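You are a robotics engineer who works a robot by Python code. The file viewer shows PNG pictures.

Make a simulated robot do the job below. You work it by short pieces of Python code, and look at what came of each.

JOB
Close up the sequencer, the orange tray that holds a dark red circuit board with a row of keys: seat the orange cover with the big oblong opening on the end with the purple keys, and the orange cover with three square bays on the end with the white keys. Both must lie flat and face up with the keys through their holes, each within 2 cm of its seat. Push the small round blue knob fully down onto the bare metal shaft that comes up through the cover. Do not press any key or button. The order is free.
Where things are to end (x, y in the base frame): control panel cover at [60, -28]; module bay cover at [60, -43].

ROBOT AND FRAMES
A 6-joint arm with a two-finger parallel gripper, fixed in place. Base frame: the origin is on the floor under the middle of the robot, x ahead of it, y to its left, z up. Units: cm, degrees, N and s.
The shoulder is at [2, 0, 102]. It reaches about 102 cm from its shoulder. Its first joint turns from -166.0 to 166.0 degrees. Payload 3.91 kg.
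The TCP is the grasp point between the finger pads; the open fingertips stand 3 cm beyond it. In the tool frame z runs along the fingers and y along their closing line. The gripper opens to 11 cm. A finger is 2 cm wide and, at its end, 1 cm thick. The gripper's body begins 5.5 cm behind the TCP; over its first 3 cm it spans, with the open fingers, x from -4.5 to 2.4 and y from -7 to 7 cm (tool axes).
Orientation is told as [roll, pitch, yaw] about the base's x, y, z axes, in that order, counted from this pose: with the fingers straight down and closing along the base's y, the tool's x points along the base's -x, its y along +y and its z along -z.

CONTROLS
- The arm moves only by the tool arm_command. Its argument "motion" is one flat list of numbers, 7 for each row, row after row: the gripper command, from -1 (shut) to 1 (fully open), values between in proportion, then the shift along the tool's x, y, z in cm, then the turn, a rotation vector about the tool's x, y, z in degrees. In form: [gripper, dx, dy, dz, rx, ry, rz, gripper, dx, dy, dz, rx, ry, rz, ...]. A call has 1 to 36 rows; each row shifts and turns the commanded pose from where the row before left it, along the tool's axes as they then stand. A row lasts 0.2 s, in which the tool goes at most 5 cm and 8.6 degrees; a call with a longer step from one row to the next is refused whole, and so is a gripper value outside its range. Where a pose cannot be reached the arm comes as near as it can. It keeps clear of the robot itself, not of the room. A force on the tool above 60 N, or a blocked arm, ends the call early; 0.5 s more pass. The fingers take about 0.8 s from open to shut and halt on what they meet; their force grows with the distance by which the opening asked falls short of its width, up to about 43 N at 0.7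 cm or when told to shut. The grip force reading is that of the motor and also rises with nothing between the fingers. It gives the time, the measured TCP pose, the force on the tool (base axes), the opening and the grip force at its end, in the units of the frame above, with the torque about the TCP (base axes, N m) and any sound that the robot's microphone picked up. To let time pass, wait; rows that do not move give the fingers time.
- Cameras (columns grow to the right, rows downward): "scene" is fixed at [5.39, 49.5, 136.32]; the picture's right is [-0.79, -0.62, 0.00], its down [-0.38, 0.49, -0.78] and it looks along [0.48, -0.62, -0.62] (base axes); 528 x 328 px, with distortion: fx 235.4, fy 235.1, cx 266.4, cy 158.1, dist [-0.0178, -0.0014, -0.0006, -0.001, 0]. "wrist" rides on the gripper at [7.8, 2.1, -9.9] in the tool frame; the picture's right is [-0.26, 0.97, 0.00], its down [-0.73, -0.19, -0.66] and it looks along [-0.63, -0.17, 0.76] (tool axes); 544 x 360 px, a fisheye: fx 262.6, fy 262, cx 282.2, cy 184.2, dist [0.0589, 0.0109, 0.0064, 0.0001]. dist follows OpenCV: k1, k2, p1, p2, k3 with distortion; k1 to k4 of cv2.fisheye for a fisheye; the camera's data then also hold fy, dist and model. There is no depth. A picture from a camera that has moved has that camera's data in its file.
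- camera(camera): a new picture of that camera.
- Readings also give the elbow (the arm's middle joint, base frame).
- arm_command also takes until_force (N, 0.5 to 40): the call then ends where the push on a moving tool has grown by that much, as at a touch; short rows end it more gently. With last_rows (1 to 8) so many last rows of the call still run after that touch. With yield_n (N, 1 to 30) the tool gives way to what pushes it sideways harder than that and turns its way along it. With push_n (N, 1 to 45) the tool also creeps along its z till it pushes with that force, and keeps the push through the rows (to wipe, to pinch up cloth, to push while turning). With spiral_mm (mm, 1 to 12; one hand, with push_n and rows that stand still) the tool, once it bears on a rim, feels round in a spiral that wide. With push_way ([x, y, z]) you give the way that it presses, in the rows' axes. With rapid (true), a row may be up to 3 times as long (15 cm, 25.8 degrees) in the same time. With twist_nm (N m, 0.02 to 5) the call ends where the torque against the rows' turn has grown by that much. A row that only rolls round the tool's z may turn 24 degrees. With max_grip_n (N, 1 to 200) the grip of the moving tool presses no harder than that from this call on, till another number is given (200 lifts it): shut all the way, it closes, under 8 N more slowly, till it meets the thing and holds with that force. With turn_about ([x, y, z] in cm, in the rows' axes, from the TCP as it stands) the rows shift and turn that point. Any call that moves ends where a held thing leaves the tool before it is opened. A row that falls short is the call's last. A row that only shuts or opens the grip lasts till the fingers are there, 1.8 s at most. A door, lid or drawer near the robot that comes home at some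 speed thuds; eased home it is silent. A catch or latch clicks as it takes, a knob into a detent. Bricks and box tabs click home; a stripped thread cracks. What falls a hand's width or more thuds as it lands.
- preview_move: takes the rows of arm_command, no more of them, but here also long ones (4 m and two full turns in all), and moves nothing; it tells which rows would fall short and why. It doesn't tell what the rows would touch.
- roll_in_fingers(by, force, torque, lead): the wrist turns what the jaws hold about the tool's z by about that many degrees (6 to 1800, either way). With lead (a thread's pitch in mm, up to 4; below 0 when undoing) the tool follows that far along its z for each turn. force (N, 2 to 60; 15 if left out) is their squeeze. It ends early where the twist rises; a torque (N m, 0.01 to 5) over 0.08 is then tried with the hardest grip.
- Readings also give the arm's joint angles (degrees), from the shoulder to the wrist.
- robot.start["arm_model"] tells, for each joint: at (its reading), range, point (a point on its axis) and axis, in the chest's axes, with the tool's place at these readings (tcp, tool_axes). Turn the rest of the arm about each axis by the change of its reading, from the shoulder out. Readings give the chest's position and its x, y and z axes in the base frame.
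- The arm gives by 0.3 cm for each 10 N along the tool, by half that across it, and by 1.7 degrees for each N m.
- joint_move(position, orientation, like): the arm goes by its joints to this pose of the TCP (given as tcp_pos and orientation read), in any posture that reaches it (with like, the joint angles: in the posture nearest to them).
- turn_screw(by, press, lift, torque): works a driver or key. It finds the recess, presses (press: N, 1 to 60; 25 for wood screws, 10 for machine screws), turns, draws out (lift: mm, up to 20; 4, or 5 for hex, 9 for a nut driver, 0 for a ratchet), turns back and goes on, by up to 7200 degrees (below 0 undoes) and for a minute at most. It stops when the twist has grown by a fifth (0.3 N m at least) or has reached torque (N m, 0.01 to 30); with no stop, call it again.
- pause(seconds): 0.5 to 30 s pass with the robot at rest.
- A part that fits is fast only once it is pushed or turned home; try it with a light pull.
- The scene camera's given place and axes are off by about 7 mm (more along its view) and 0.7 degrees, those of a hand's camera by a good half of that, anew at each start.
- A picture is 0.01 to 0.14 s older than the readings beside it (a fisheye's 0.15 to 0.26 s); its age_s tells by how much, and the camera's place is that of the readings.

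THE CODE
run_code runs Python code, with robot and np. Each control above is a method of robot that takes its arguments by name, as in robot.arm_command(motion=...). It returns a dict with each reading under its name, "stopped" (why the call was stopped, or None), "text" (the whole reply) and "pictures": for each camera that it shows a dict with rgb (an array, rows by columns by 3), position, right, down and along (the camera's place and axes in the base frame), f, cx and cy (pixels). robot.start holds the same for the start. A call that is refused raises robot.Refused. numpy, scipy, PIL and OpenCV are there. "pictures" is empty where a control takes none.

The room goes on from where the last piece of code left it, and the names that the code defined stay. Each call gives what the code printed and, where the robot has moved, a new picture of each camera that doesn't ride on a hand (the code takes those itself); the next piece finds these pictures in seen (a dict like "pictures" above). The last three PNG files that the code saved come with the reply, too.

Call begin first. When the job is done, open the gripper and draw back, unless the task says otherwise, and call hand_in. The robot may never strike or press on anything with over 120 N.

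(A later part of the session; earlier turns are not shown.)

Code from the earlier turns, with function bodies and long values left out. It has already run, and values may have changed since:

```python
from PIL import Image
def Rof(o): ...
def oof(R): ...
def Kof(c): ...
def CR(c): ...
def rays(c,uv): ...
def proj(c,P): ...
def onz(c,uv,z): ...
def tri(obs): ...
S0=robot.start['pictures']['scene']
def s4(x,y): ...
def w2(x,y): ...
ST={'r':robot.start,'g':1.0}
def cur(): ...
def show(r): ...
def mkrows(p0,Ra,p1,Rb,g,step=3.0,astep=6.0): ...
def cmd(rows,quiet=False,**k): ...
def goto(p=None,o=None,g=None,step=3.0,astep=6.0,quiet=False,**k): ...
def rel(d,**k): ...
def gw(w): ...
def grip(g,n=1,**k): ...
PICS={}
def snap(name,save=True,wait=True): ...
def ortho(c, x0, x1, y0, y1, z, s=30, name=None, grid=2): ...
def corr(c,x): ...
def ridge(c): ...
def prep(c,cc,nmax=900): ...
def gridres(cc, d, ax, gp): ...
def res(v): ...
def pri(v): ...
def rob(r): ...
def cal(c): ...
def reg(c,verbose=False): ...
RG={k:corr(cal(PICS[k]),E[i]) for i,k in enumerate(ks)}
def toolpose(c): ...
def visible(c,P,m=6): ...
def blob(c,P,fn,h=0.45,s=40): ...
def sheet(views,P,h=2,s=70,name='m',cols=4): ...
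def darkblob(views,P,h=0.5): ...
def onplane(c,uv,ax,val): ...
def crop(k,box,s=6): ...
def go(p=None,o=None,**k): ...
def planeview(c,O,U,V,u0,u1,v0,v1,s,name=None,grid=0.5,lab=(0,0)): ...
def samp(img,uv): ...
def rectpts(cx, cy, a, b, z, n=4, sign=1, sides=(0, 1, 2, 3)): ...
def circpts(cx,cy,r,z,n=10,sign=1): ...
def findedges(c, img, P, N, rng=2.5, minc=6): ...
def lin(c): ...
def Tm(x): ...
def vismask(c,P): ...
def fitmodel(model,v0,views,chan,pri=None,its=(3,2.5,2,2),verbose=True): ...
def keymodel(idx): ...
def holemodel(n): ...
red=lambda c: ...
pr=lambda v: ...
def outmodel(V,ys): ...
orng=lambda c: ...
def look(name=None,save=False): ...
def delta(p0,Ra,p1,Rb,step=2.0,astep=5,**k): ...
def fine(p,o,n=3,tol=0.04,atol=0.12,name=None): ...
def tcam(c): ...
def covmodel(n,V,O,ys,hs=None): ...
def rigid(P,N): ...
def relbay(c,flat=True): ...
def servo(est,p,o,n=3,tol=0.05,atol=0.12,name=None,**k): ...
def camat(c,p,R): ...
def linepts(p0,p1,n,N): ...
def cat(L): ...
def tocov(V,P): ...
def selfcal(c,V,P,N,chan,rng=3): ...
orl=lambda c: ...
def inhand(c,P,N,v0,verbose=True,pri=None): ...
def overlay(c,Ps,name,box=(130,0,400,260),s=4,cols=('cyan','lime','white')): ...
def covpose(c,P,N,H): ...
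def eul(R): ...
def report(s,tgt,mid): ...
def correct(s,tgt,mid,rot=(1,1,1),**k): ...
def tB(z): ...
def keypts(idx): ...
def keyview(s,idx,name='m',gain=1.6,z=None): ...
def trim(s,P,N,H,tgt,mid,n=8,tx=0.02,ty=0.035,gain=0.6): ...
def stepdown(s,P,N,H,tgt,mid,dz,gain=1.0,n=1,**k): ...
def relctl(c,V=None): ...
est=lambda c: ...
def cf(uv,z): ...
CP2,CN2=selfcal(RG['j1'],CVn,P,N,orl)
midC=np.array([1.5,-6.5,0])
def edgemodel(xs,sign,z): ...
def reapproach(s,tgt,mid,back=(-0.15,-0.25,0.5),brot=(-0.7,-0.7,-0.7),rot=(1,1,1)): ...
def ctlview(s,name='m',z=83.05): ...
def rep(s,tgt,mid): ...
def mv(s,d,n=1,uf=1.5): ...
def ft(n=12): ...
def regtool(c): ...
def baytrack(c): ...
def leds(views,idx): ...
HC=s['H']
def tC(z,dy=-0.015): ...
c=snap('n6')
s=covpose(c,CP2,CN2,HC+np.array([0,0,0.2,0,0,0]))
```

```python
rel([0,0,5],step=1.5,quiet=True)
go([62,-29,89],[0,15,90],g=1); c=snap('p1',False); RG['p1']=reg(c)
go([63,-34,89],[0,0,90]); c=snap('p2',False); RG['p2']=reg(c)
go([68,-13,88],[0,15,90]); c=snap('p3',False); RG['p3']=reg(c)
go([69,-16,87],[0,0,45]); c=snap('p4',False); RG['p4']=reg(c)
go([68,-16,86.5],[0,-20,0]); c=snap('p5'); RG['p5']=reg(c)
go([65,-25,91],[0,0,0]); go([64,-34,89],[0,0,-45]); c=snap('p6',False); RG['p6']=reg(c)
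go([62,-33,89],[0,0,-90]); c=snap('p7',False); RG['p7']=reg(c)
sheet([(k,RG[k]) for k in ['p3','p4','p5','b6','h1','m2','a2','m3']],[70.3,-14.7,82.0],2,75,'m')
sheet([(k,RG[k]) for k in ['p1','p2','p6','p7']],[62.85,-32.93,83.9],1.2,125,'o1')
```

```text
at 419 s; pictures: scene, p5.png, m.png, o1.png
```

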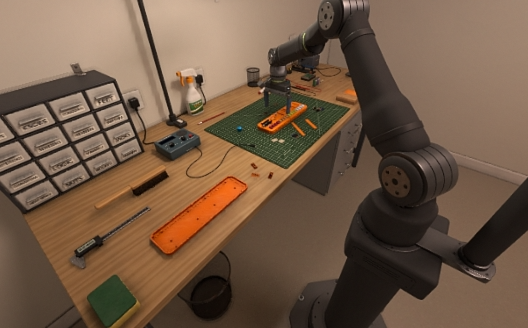

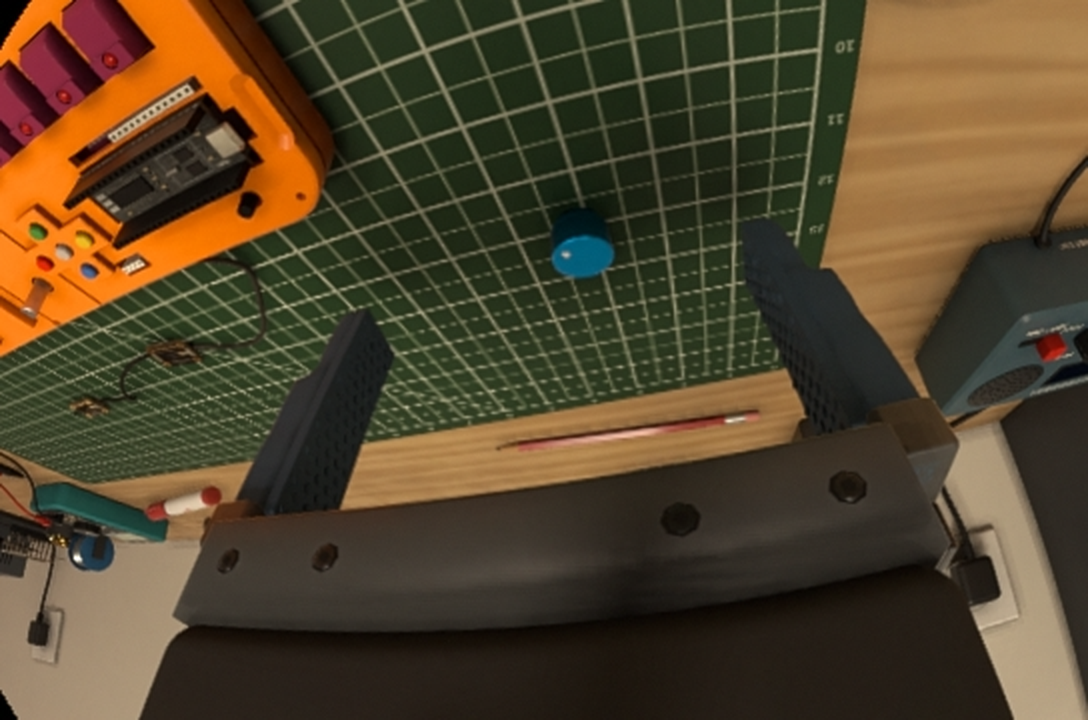

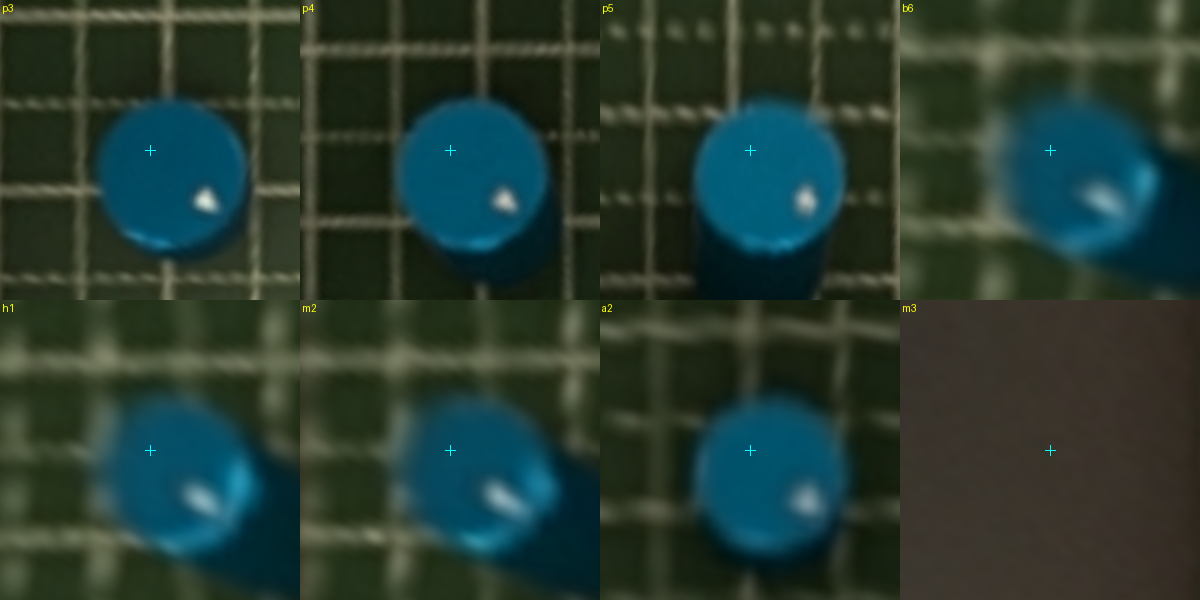

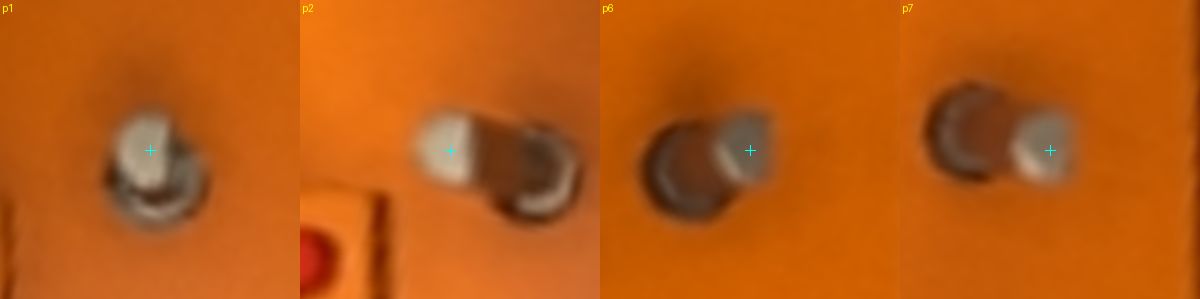

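```python
blu=lambda c:lin(c)[...,2]-lin(c)[...,0]
def knobtop(v):
    P,N=circpts(0,0,v[3],0,28,sign=-1); return P+v[:3],N
KN=fitmodel(knobtop,[69.97,-14.99,82.0,1.0],[RG[k] for k in ['p3','p4','p5']],blu)
def shafttop(v):
    t=np.radians(np.linspace(-20,200,16)); N=-np.c_[np.cos(t),np.sin(t),0*t]; P=-N*v[3]
    P=np.vstack([P,[[x,-v[4],0] for x in (-.12,0,.12)]]); N=np.vstack([N,[[0,1,0]]*3]); return P+v[:3],N
SH=fitmodel(shafttop,[62.865,-32.945,83.9,0.3,0.15],[RG[k] for k in ['p1','p2','p6','p7']],lambda c:c['rgb'][...,2].astype(float),its=(2,2,1.5))
go([64,-28,91],[0,0,-30]); go([68,-18,90],[0,0,52],g=gw(4.0))
c,q,R=servo(regtool,KN[:3]*[1,1,0]+[0,0,86]+Rof([0,0,52])@[0,-0.08,0],[0,0,52],n=1,step=1)
c,q,R=servo(regtool,KN[:3]*[1,1,0]+[0,0,83.72]+Rof([0,0,52])@[0,-0.08,0],[0,0,52],n=3,step=0.7,tol=0.09,atol=0.6,name='q1')
```

```text
n 84 med 0.101 [69.989, -14.974, 81.952, 0.99]
n 75 med 0.109 [62.857, -32.933, 83.849, 0.269, 0.131]
  at [ 68.01 -18.17  90.  ] [-0.04  0.21 51.8 ] err 5.485 0.29 F [0.1, 0.6, -0.5]
  at [ 70.12 -14.97  85.88] [ 0.02  0.27 51.78] err 0.146 0.35 F [0.3, -0.6, -0.1]
  at [ 70.12 -14.99  85.89] [ 0.02  0.25 51.77] err 2.176 0.34 F [-1.4, 0.6, 0.4]
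  at [ 70.03 -15.01  83.76] [-0.12 -0.23 52.26] err 0.055 0.37 F [0.6, 0.3, 0.6]
at 430 s; pictures: scene, q1.png
```

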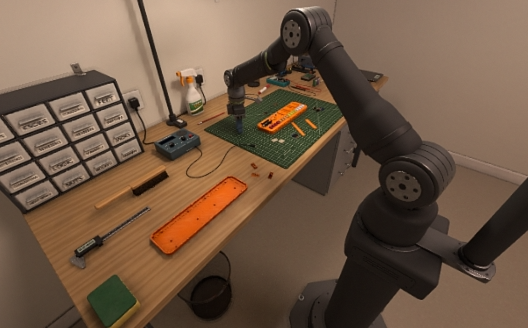

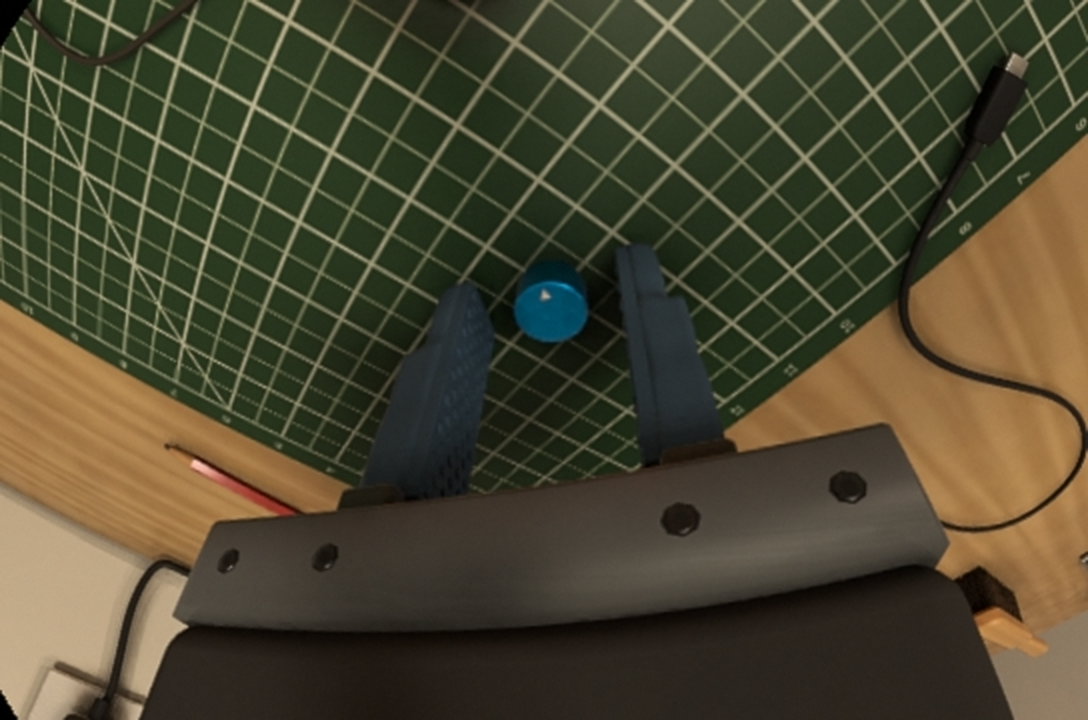

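```python
HK0=R.T@(KN[:3]-q); RK0=R.T.copy(); print(HK0)
r=grip(gw(0.8),max_grip_n=35)
c=snap('q2',False)
rel([0,0,1.5],step=0.5,quiet=True); c=snap('q3',False); show(ST['r'])
def knobpts(H,Rk,r=1.0,h=1.55):
    t=np.arange(36)/36*2*np.pi; C=np.c_[r*np.cos(t),r*np.sin(t),0*t]
    return [H+C@Rk.T,H+(C-[0,0,h])@Rk.T]
ims=[]
for k in ['q1','q2','q3']:
    overlay(tcam(PICS[k]),knobpts(HK0,RK0),'tmp',box=(240,110,310,190),s=6); ims.append(np.array(Image.open('tmp.png')))
Image.fromarray(np.vstack([np.hstack(ims),np.hstack([np.array(crop(k,(240,110,310,190),6)) for k in ['q1','q2','q3']])])).save('m.png')
import os; os.remove('tmp.png')
```

```text
[0.   0.05 1.81]
t 430.7 p [70.1, -14.95, 83.69] o [0.0, -0.2, 52.3] F [0.4, -0.3, -0.4] T [0.03, 0.0, 0.02] w 1.91 gf 32.9 stop None
   > mean force: [-0.02, -0.01, 0.08]
t 432.7 p [70.09, -15.01, 85.4] o [0.0, -0.2, 52.3] F [0.5, -0.7, 0.1] T [0.0, 0.04, 0.0] w 1.91 gf 32.9 stop None
   > mean force: [-0.1, -0.37, 0.04]
at 433 s; pictures: scene, m.png
```

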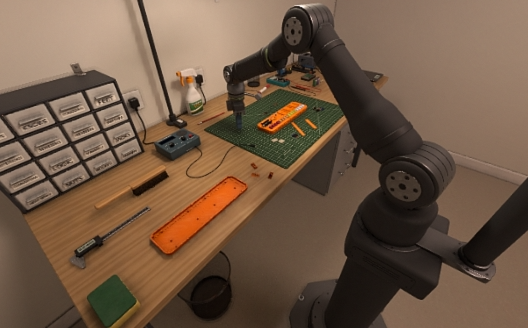

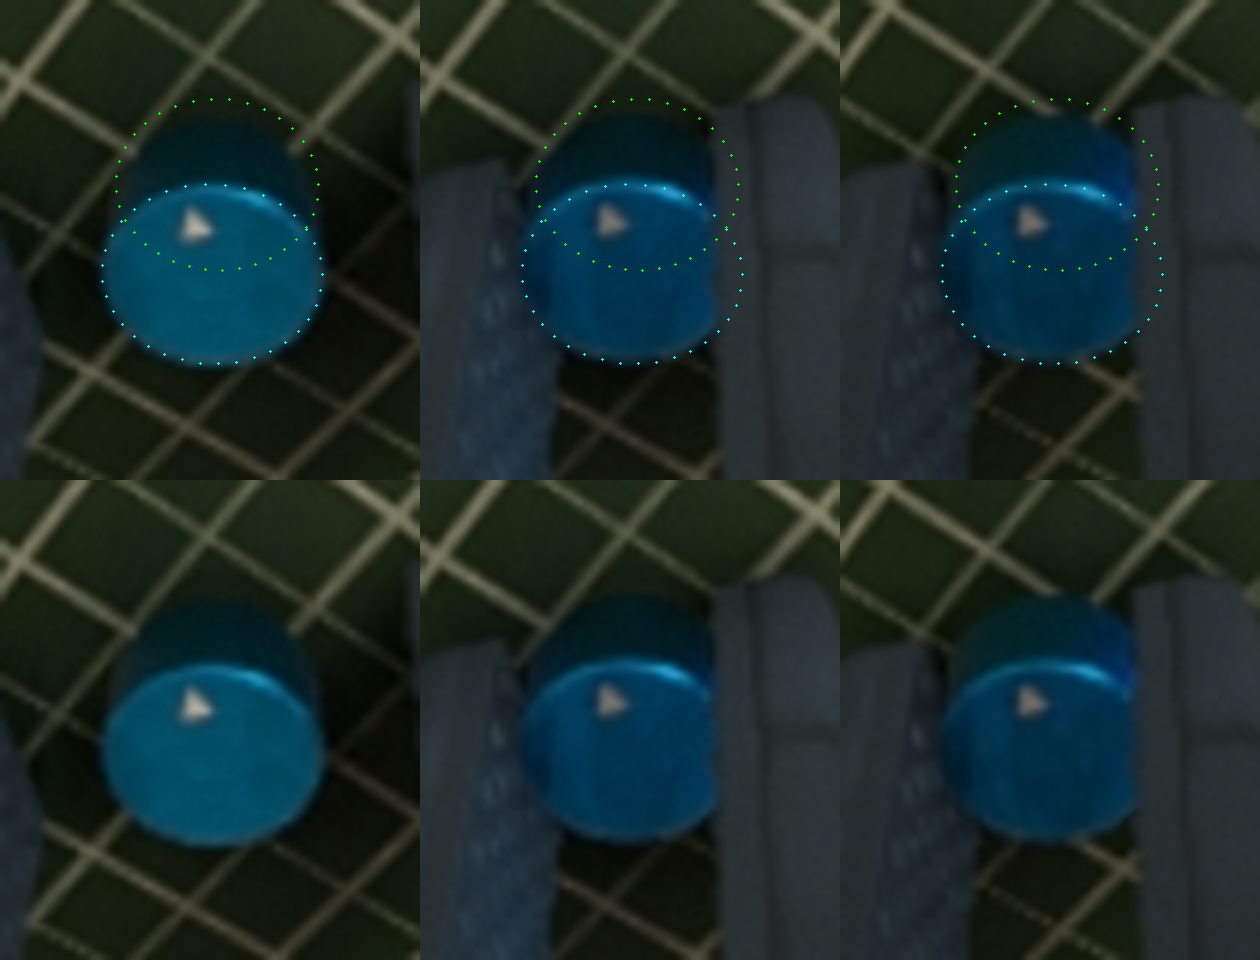

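```python
def brighten(c,g=2.0):
    d=dict(c); d['rgb']=(255*(c['rgb']/255.)**(1/g)).astype(np.uint8); return d
ims=[]
for k in ['p5','c7','g6','n1']:
    c=RG[k] if k in RG else reg(PICS[k]); d=KN[:3]-c['position']; u=np.array([d[1],-d[0],0]); u/=np.linalg.norm(u); print(k,np.degrees(np.arctan2(-d[2],np.hypot(*d[:2]))))
    ims.append(planeview(brighten(c),[KN[0],KN[1],0],u,[0,0,1],-1.6,1.6,79,83.5,100))
Image.fromarray(np.hstack(ims)).save('m.png')
# shift of the pointer mark between the free and the gripped knob
def mark(c):
    P=HK0+np.array([0.57,0,0]); t=tcam(c); 
    for i in range(3): P=onz(t,blob(t,P,lambda im:im[...,0],0.35),HK0[2])[0]
    return P
dm=mark(PICS['q3'])-mark(PICS['q1']); print(mark(PICS['q1'])-HK0,dm)
HK=HK0+dm
go([68,-20,89],[0,0,75],step=2); go([62.95,-32.93,88.5],[0,0,90],step=2)
c=snap('q4'); print(regtool(c)[0],mark(c)-mark(PICS['q3']))
```

```text
p5 41.576565679291036
c7 15.490709200847354
g6 13.569351862889553
n1 38.362129331615414
[ 0.57  0.01 -0.  ] [ 0.06 -0.03  0.  ]
[ 62.99 -33.06  88.45] [ 0.01 -0.    0.  ]
at 437 s; pictures: scene, m.png, q4.png
```

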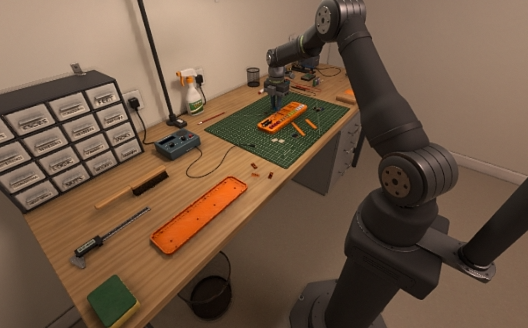

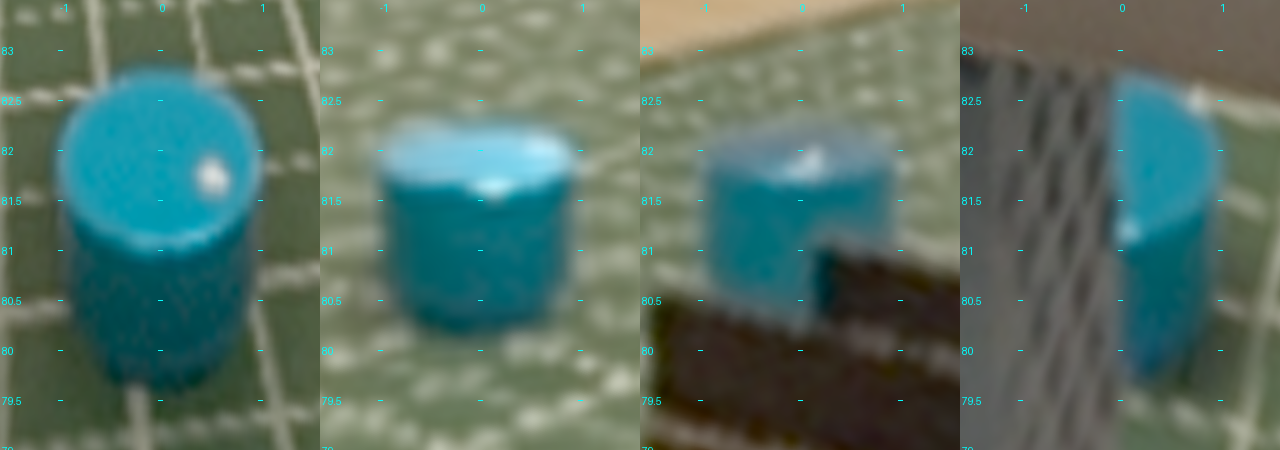

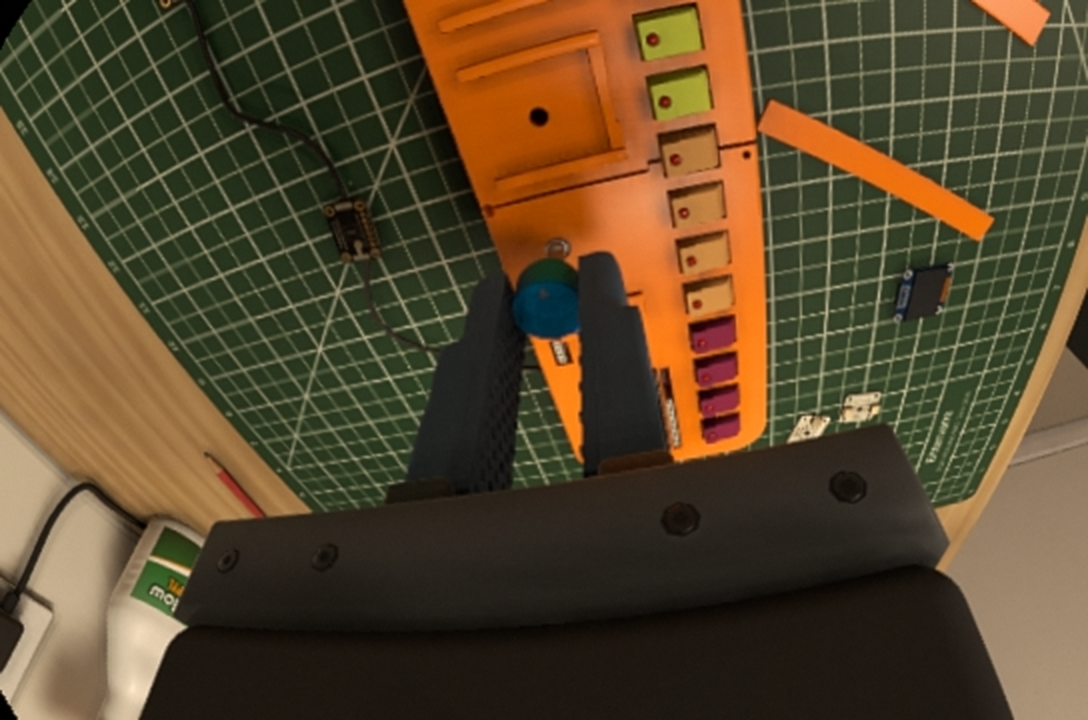

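```python
KB=HK+RK0@[0,0,-1.54]; SHT=np.array([62.857,-32.937,83.87])
def kstate():
    c=snap('tmp',False); q,R=regtool(c); b=q+R@KB; ax=R@RK0@[0,0,1]
    f=[l for l in ST['r']['text'].split('\n') if 'mean' in l]
    print('bottom-shaft',np.round(b-SHT,3).tolist(),'tilt',np.degrees(ax[:2]),'mark',mark(c)-mark(PICS['q3']),'w',ST['r']['width'],f); return SHT-b,R
def kmv(R,d,n=1,**k): return cmd([[ST['g'],*(R.T@np.array(d)/n),0,0,0]]*n,quiet=True,**k)
e,R=kstate()
kmv(R,e+[0,0,0.3],3,until_force=3); e,R=kstate()
for i in range(8):
    if np.hypot(*e[:2])<0.04: break
    kmv(R,[e[0]*0.5,e[1]*0.5,(e[2]+0.22)*0.5]); e,R=kstate()
crop('tmp',(235,90,315,190),9).save('m.png')
```

```text
bottom-shaft [0.105, -0.196, 1.229] tilt [0.37 0.32] mark [ 0. -0.  0.] w 1.91 ['mean force: [0.37, -0.11, -0.3]']
bottom-shaft [0.019, 0.0, 0.313] tilt [0.36 0.34] mark [ 0.01 -0.    0.  ] w 1.91 ['mean force: [-0.2, 0.23, -0.17]']
at 439 s; pictures: scene, m.png
```

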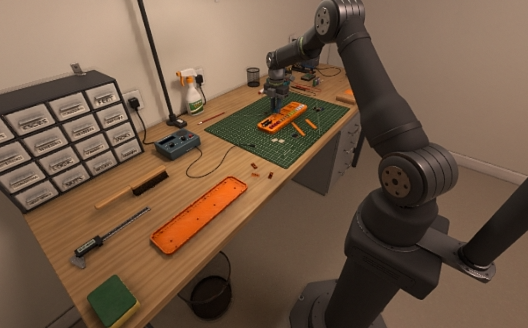

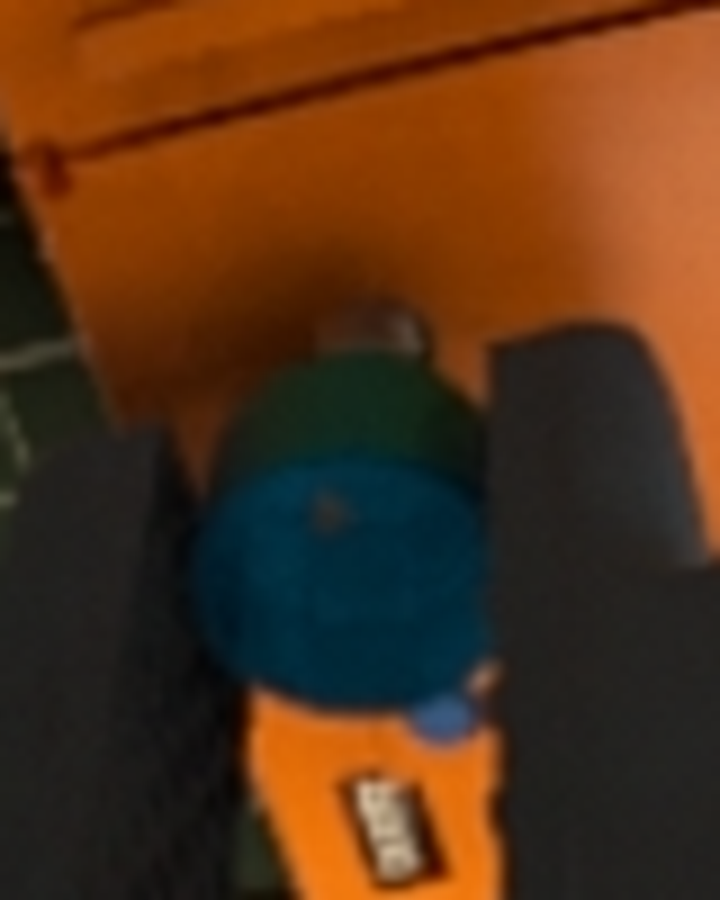

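```python
for i in range(8):
    r=kmv(R,[0,0,-0.15],2,until_force=3); e,R=kstate()
    if r['stopped']: break
```

```text
bottom-shaft [0.024, -0.001, 0.215] tilt [0.37 0.34] mark [ 0. -0.  0.] w 1.91 ['mean force: [0.21, 0.0, 0.05]']
bottom-shaft [0.03, -0.004, 0.077] tilt [0.37 0.33] mark [0. 0. 0.] w 1.91 ['mean force: [0.14, -0.02, -0.12]']
bottom-shaft [-0.008, 0.068, -0.126] tilt [0.31 0.35] mark [0.01 0.   0.  ] w 1.91 ['mean force: [1.04, -0.41, 0.3]']
bottom-shaft [-0.005, 0.07, -0.242] tilt [0.37 0.35] mark [ 0. -0.  0.] w 1.91 ['mean force: [0.35, -0.25, -0.16]']
bottom-shaft [-0.021, 0.035, -0.38] tilt [0.36 0.34] mark [ 0.01 -0.    0.  ] w 1.91 ['mean force: [0.1, -0.08, -0.12]']
bottom-shaft [0.048, -0.031, -0.517] tilt [0.36 0.32] mark [ 0.01 -0.01  0.  ] w 1.91 ['mean force: [-0.13, 0.21, -0.07]']
bottom-shaft [0.043, -0.03, -0.628] tilt [0.36 0.34] mark [ 0.   -0.01  0.  ] w 1.91 ['mean force: [0.03, 0.0, -0.5]']
bottom-shaft [0.042, -0.025, -0.835] tilt [0.36 0.35] mark [ 0.01 -0.    0.  ] w 1.91 ['mean force: [-0.3, -0.02, 0.16]']
at 449 s; pictures: scene
```

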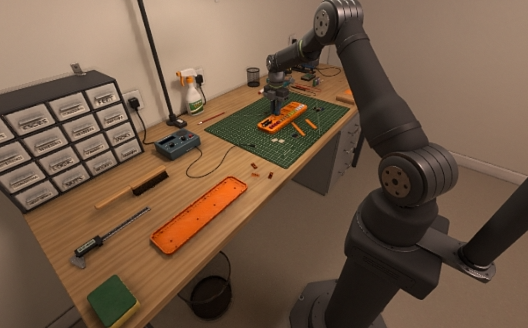

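```python
for i in range(5):
    r=kmv(R,[0,0,-0.12],2,until_force=4); e,R=kstate()
    if r['stopped']: break
snap('q5');
```

```text
bottom-shaft [0.009, 0.01, -0.899] tilt [0.37 0.35] mark [ 0.01 -0.    0.  ] w 1.91 ['mean force: [-0.34, -0.08, -0.14]']
bottom-shaft [0.006, 0.007, -1.006] tilt [0.37 0.35] mark [ 0. -0.  0.] w 1.91 ['mean force: [0.09, 0.02, -0.14]']
bottom-shaft [0.013, 0.003, -1.093] tilt [0.36 0.33] mark [-0.  0.  0.] w 1.91 ['mean force: [-0.07, 0.01, 0.2]']
t 453.7 p [62.86, -32.9, 86.18] o [0.0, -0.1, 89.9] F [0.2, -0.2, 0.6] T [0.09, -0.03, 0.0] w 1.91 gf 32.6 stop stopped in row 2: the force on the tool changed by as much as was asked; the commanded pose now lies on the row's line, as far along as the tool got
   > heard: snap
   > stopped in row 2: the force on the tool changed by as much as was asked; the commanded pose now lies on the row's line, as far along as the tool got
bottom-shaft [0.016, 0.015, -0.987] tilt [0.31 0.25] mark [ 0.01 -0.01  0.  ] w 1.91 ['mean force: [-0.41, -0.13, 0.09]']
at 455 s; pictures: scene, q5.png
```

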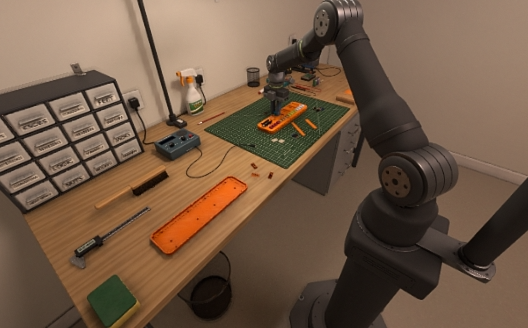

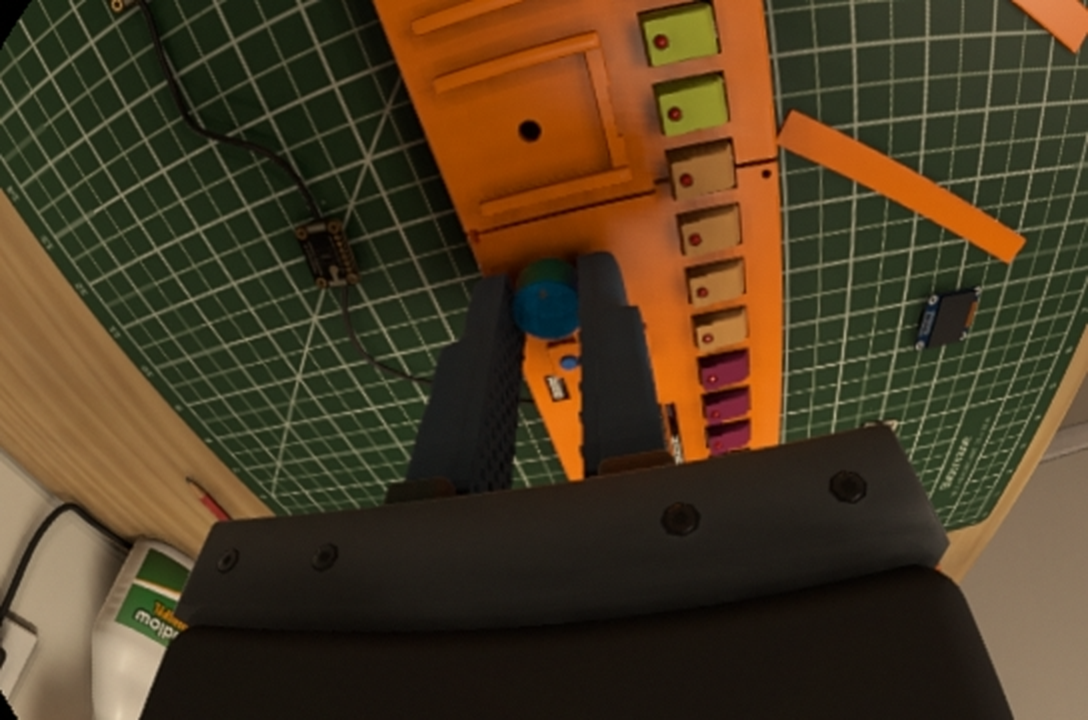

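```python
ft(4)
for i in range(3):
    r=kmv(R,[0,0,-0.1],1); e,R=kstate(); print([l for l in r['text'].split('\n') if 'heard' in l])
    if ST['r']['ft_force'][2]>7: break
r=kmv(R,[0,0,0.1*(i+1)],3); e,R=kstate(); ft(3);
```

```text
F [-0.08 -0.16  0.28] T [0.06, -0.04, -0.01] sd [0.018, 0.009, 0.011]
bottom-shaft [0.017, 0.015, -0.99] tilt [0.31 0.28] mark [ 0.01 -0.    0.  ] w 1.91 ['mean force: [-0.79, -0.17, 2.57]']
[]
bottom-shaft [0.021, 0.016, -0.991] tilt [0.31 0.29] mark [0.02 0.   0.  ] w 1.91 ['mean force: [-0.46, 0.25, 4.77]']
[]
bottom-shaft [0.019, 0.018, -0.99] tilt [0.32 0.3 ] mark [ 0.02 -0.    0.  ] w 1.91 ['mean force: [-1.25, 0.78, 6.65]']
[]
bottom-shaft [-0.008, -0.016, -0.984] tilt [0.22 0.25] mark [ 0.02 -0.    0.  ] w 1.91 ['mean force: [1.78, 1.01, 0.42]']
F [2.03 1.09 0.19] T [0.05, -0.097, 0.007] sd [0.008, 0.01, 0.012]
at 462 s; pictures: scene
```

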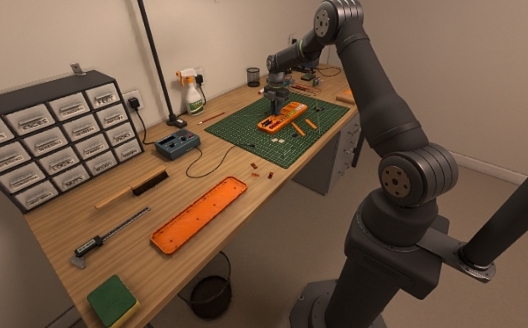

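```python
grip(gw(3.0)); r=cmd([[ST['g'],0,0,-0.5,0,0,0]]*4,quiet=True); rel([0,0,4],step=1.5,quiet=True)
go([58,-34,95],[0,10,30],g=1); go([58,-36,98],[0,20,0]); c=snap('r1',False); RG['r1']=reg(c)
ortho(RG['r1'],54,68,-54,-18,82.7,35,'o1',2)
go([55,-32,93],[0,-10,0]); go([53.5,-31,86.8],[0,-32,0]); c=snap('r2'); RG['r2']=reg(c)
a=planeview(brighten(RG['r2'],1.3),[55.95,0,0],[0,-1,0],[0,0,1],19,44,79.5,85,50)
b=planeview(brighten(RG['r2'],1.3),[62.86,0,0],[0,-1,0],[0,0,1],27,39.5,81.5,85.5,100)
Image.fromarray(np.vstack([a,b])).save('m.png')
```

```text
t 462.6 p [62.81, -33.04, 86.21] o [0.0, -0.1, 89.9] F [-0.9, 0.2, -0.2] T [0.05, 0.0, 0.03] w 2.99 gf 0.1 stop None
   > mean force: [0.57, 0.54, -0.34]
at 473 s; pictures: scene, o1.png, r2.png, m.png
```

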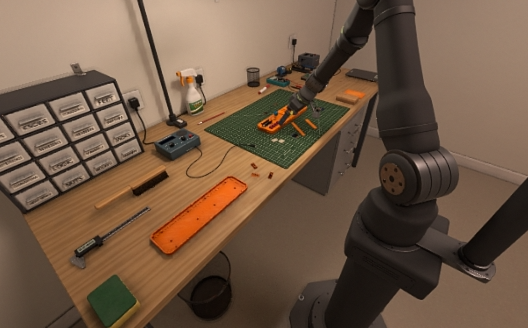

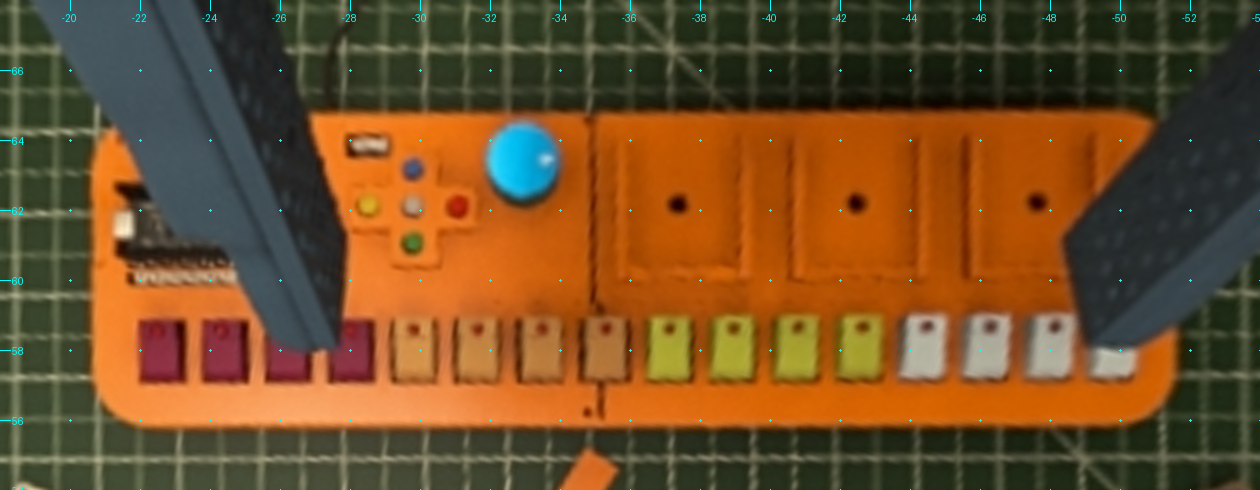

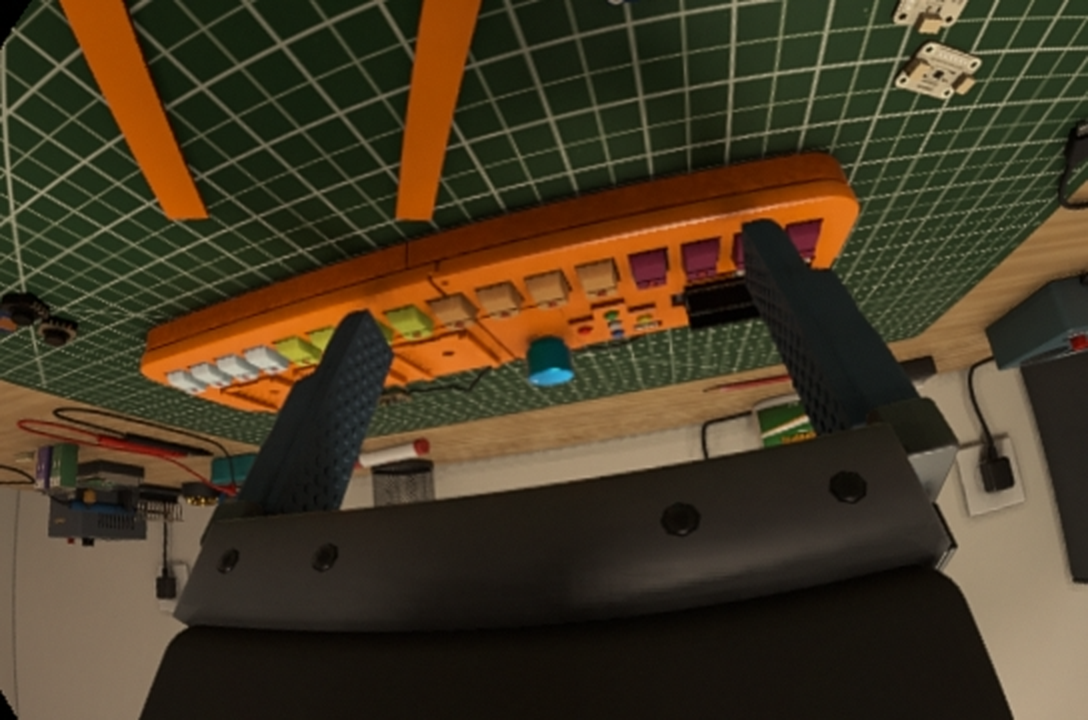

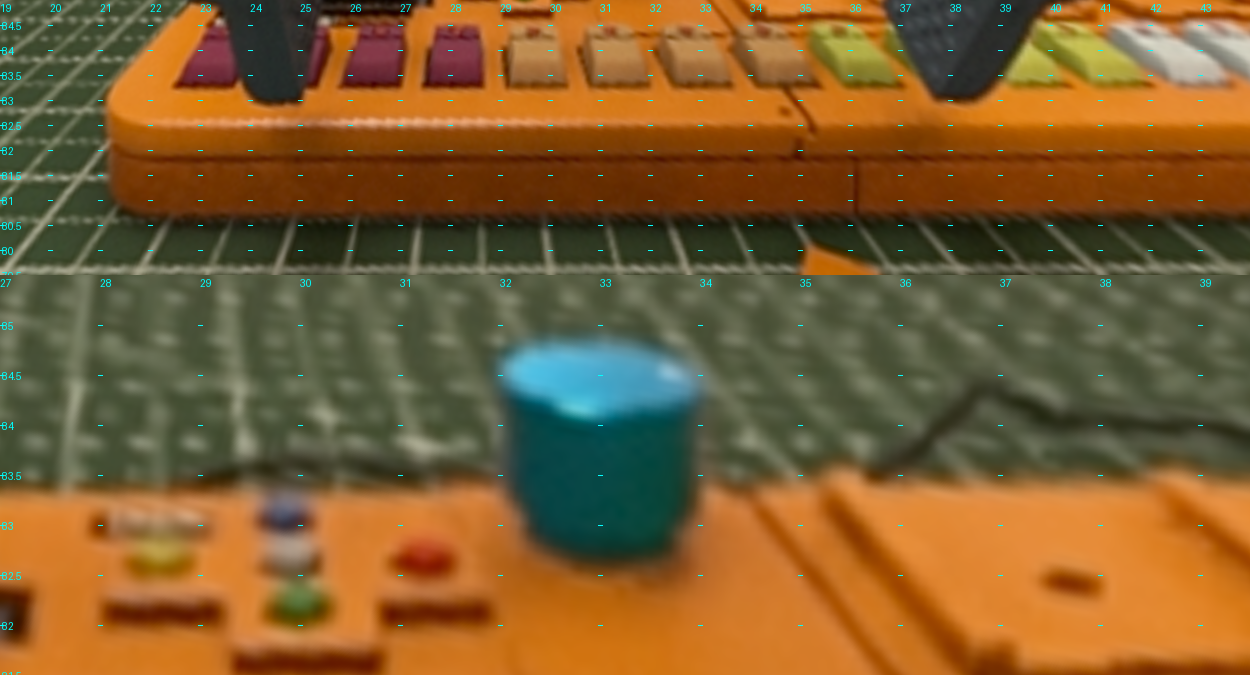

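```python
go([50,-33,96],[0,-10,0],step=2.5); go([33.5,-41.5,107],[0,0,0],g=1)
ST['r']=robot.pause(seconds=2); c=snap('z1'); show(ST['r'])
sc=robot.camera(camera='scene')['pictures']['scene']
f=lambda p:np.array(Image.fromarray(p['rgb']).crop((70,45,400,260)).resize((990,645),Image.LANCZOS))
Image.fromarray(np.vstack([f(S0),f(sc)])).save('m.png')
```

```text
t 479.0 p [33.53, -41.44, 107.05] o [-0.1, -0.4, 0.0] F [-0.1, -0.2, 0.9] T [0.0, -0.03, 0.0] w 11.01 gf 0.0 stop None
   > mean force: [0.25, -0.16, 0.29]
at 479 s; pictures: scene, z1.png, m.png
```

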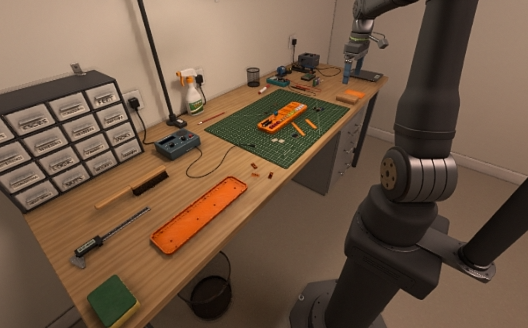

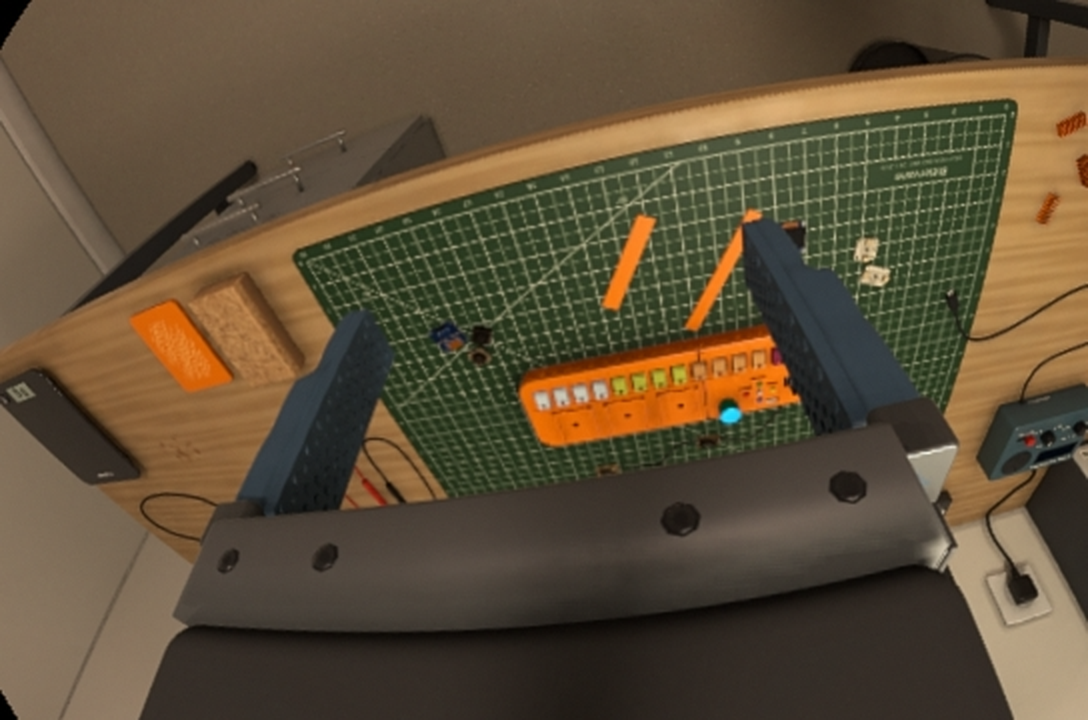

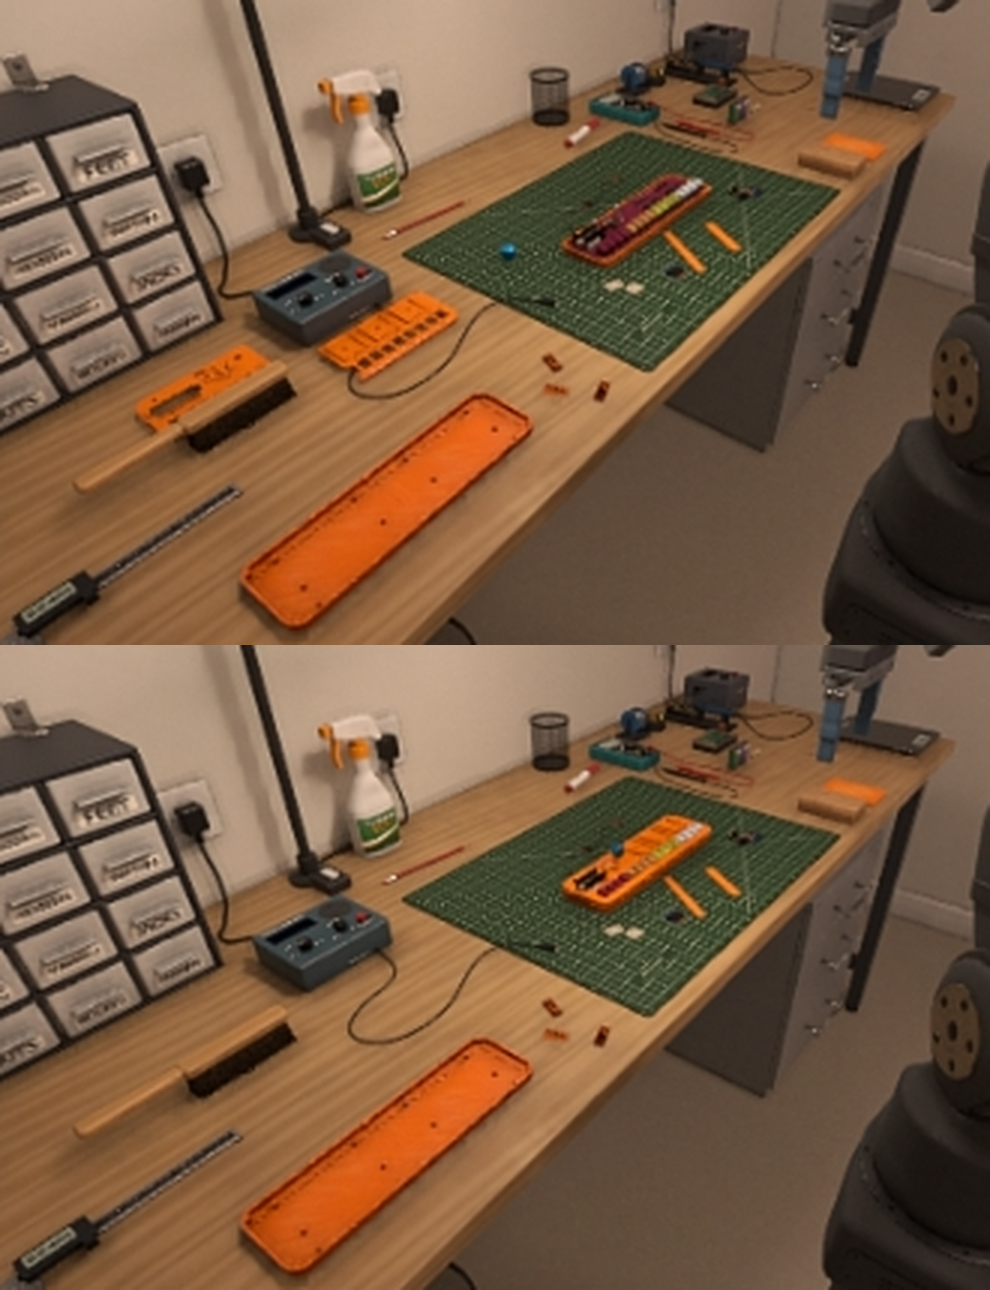

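Request:
hand_in()

```text
Handed in.
```

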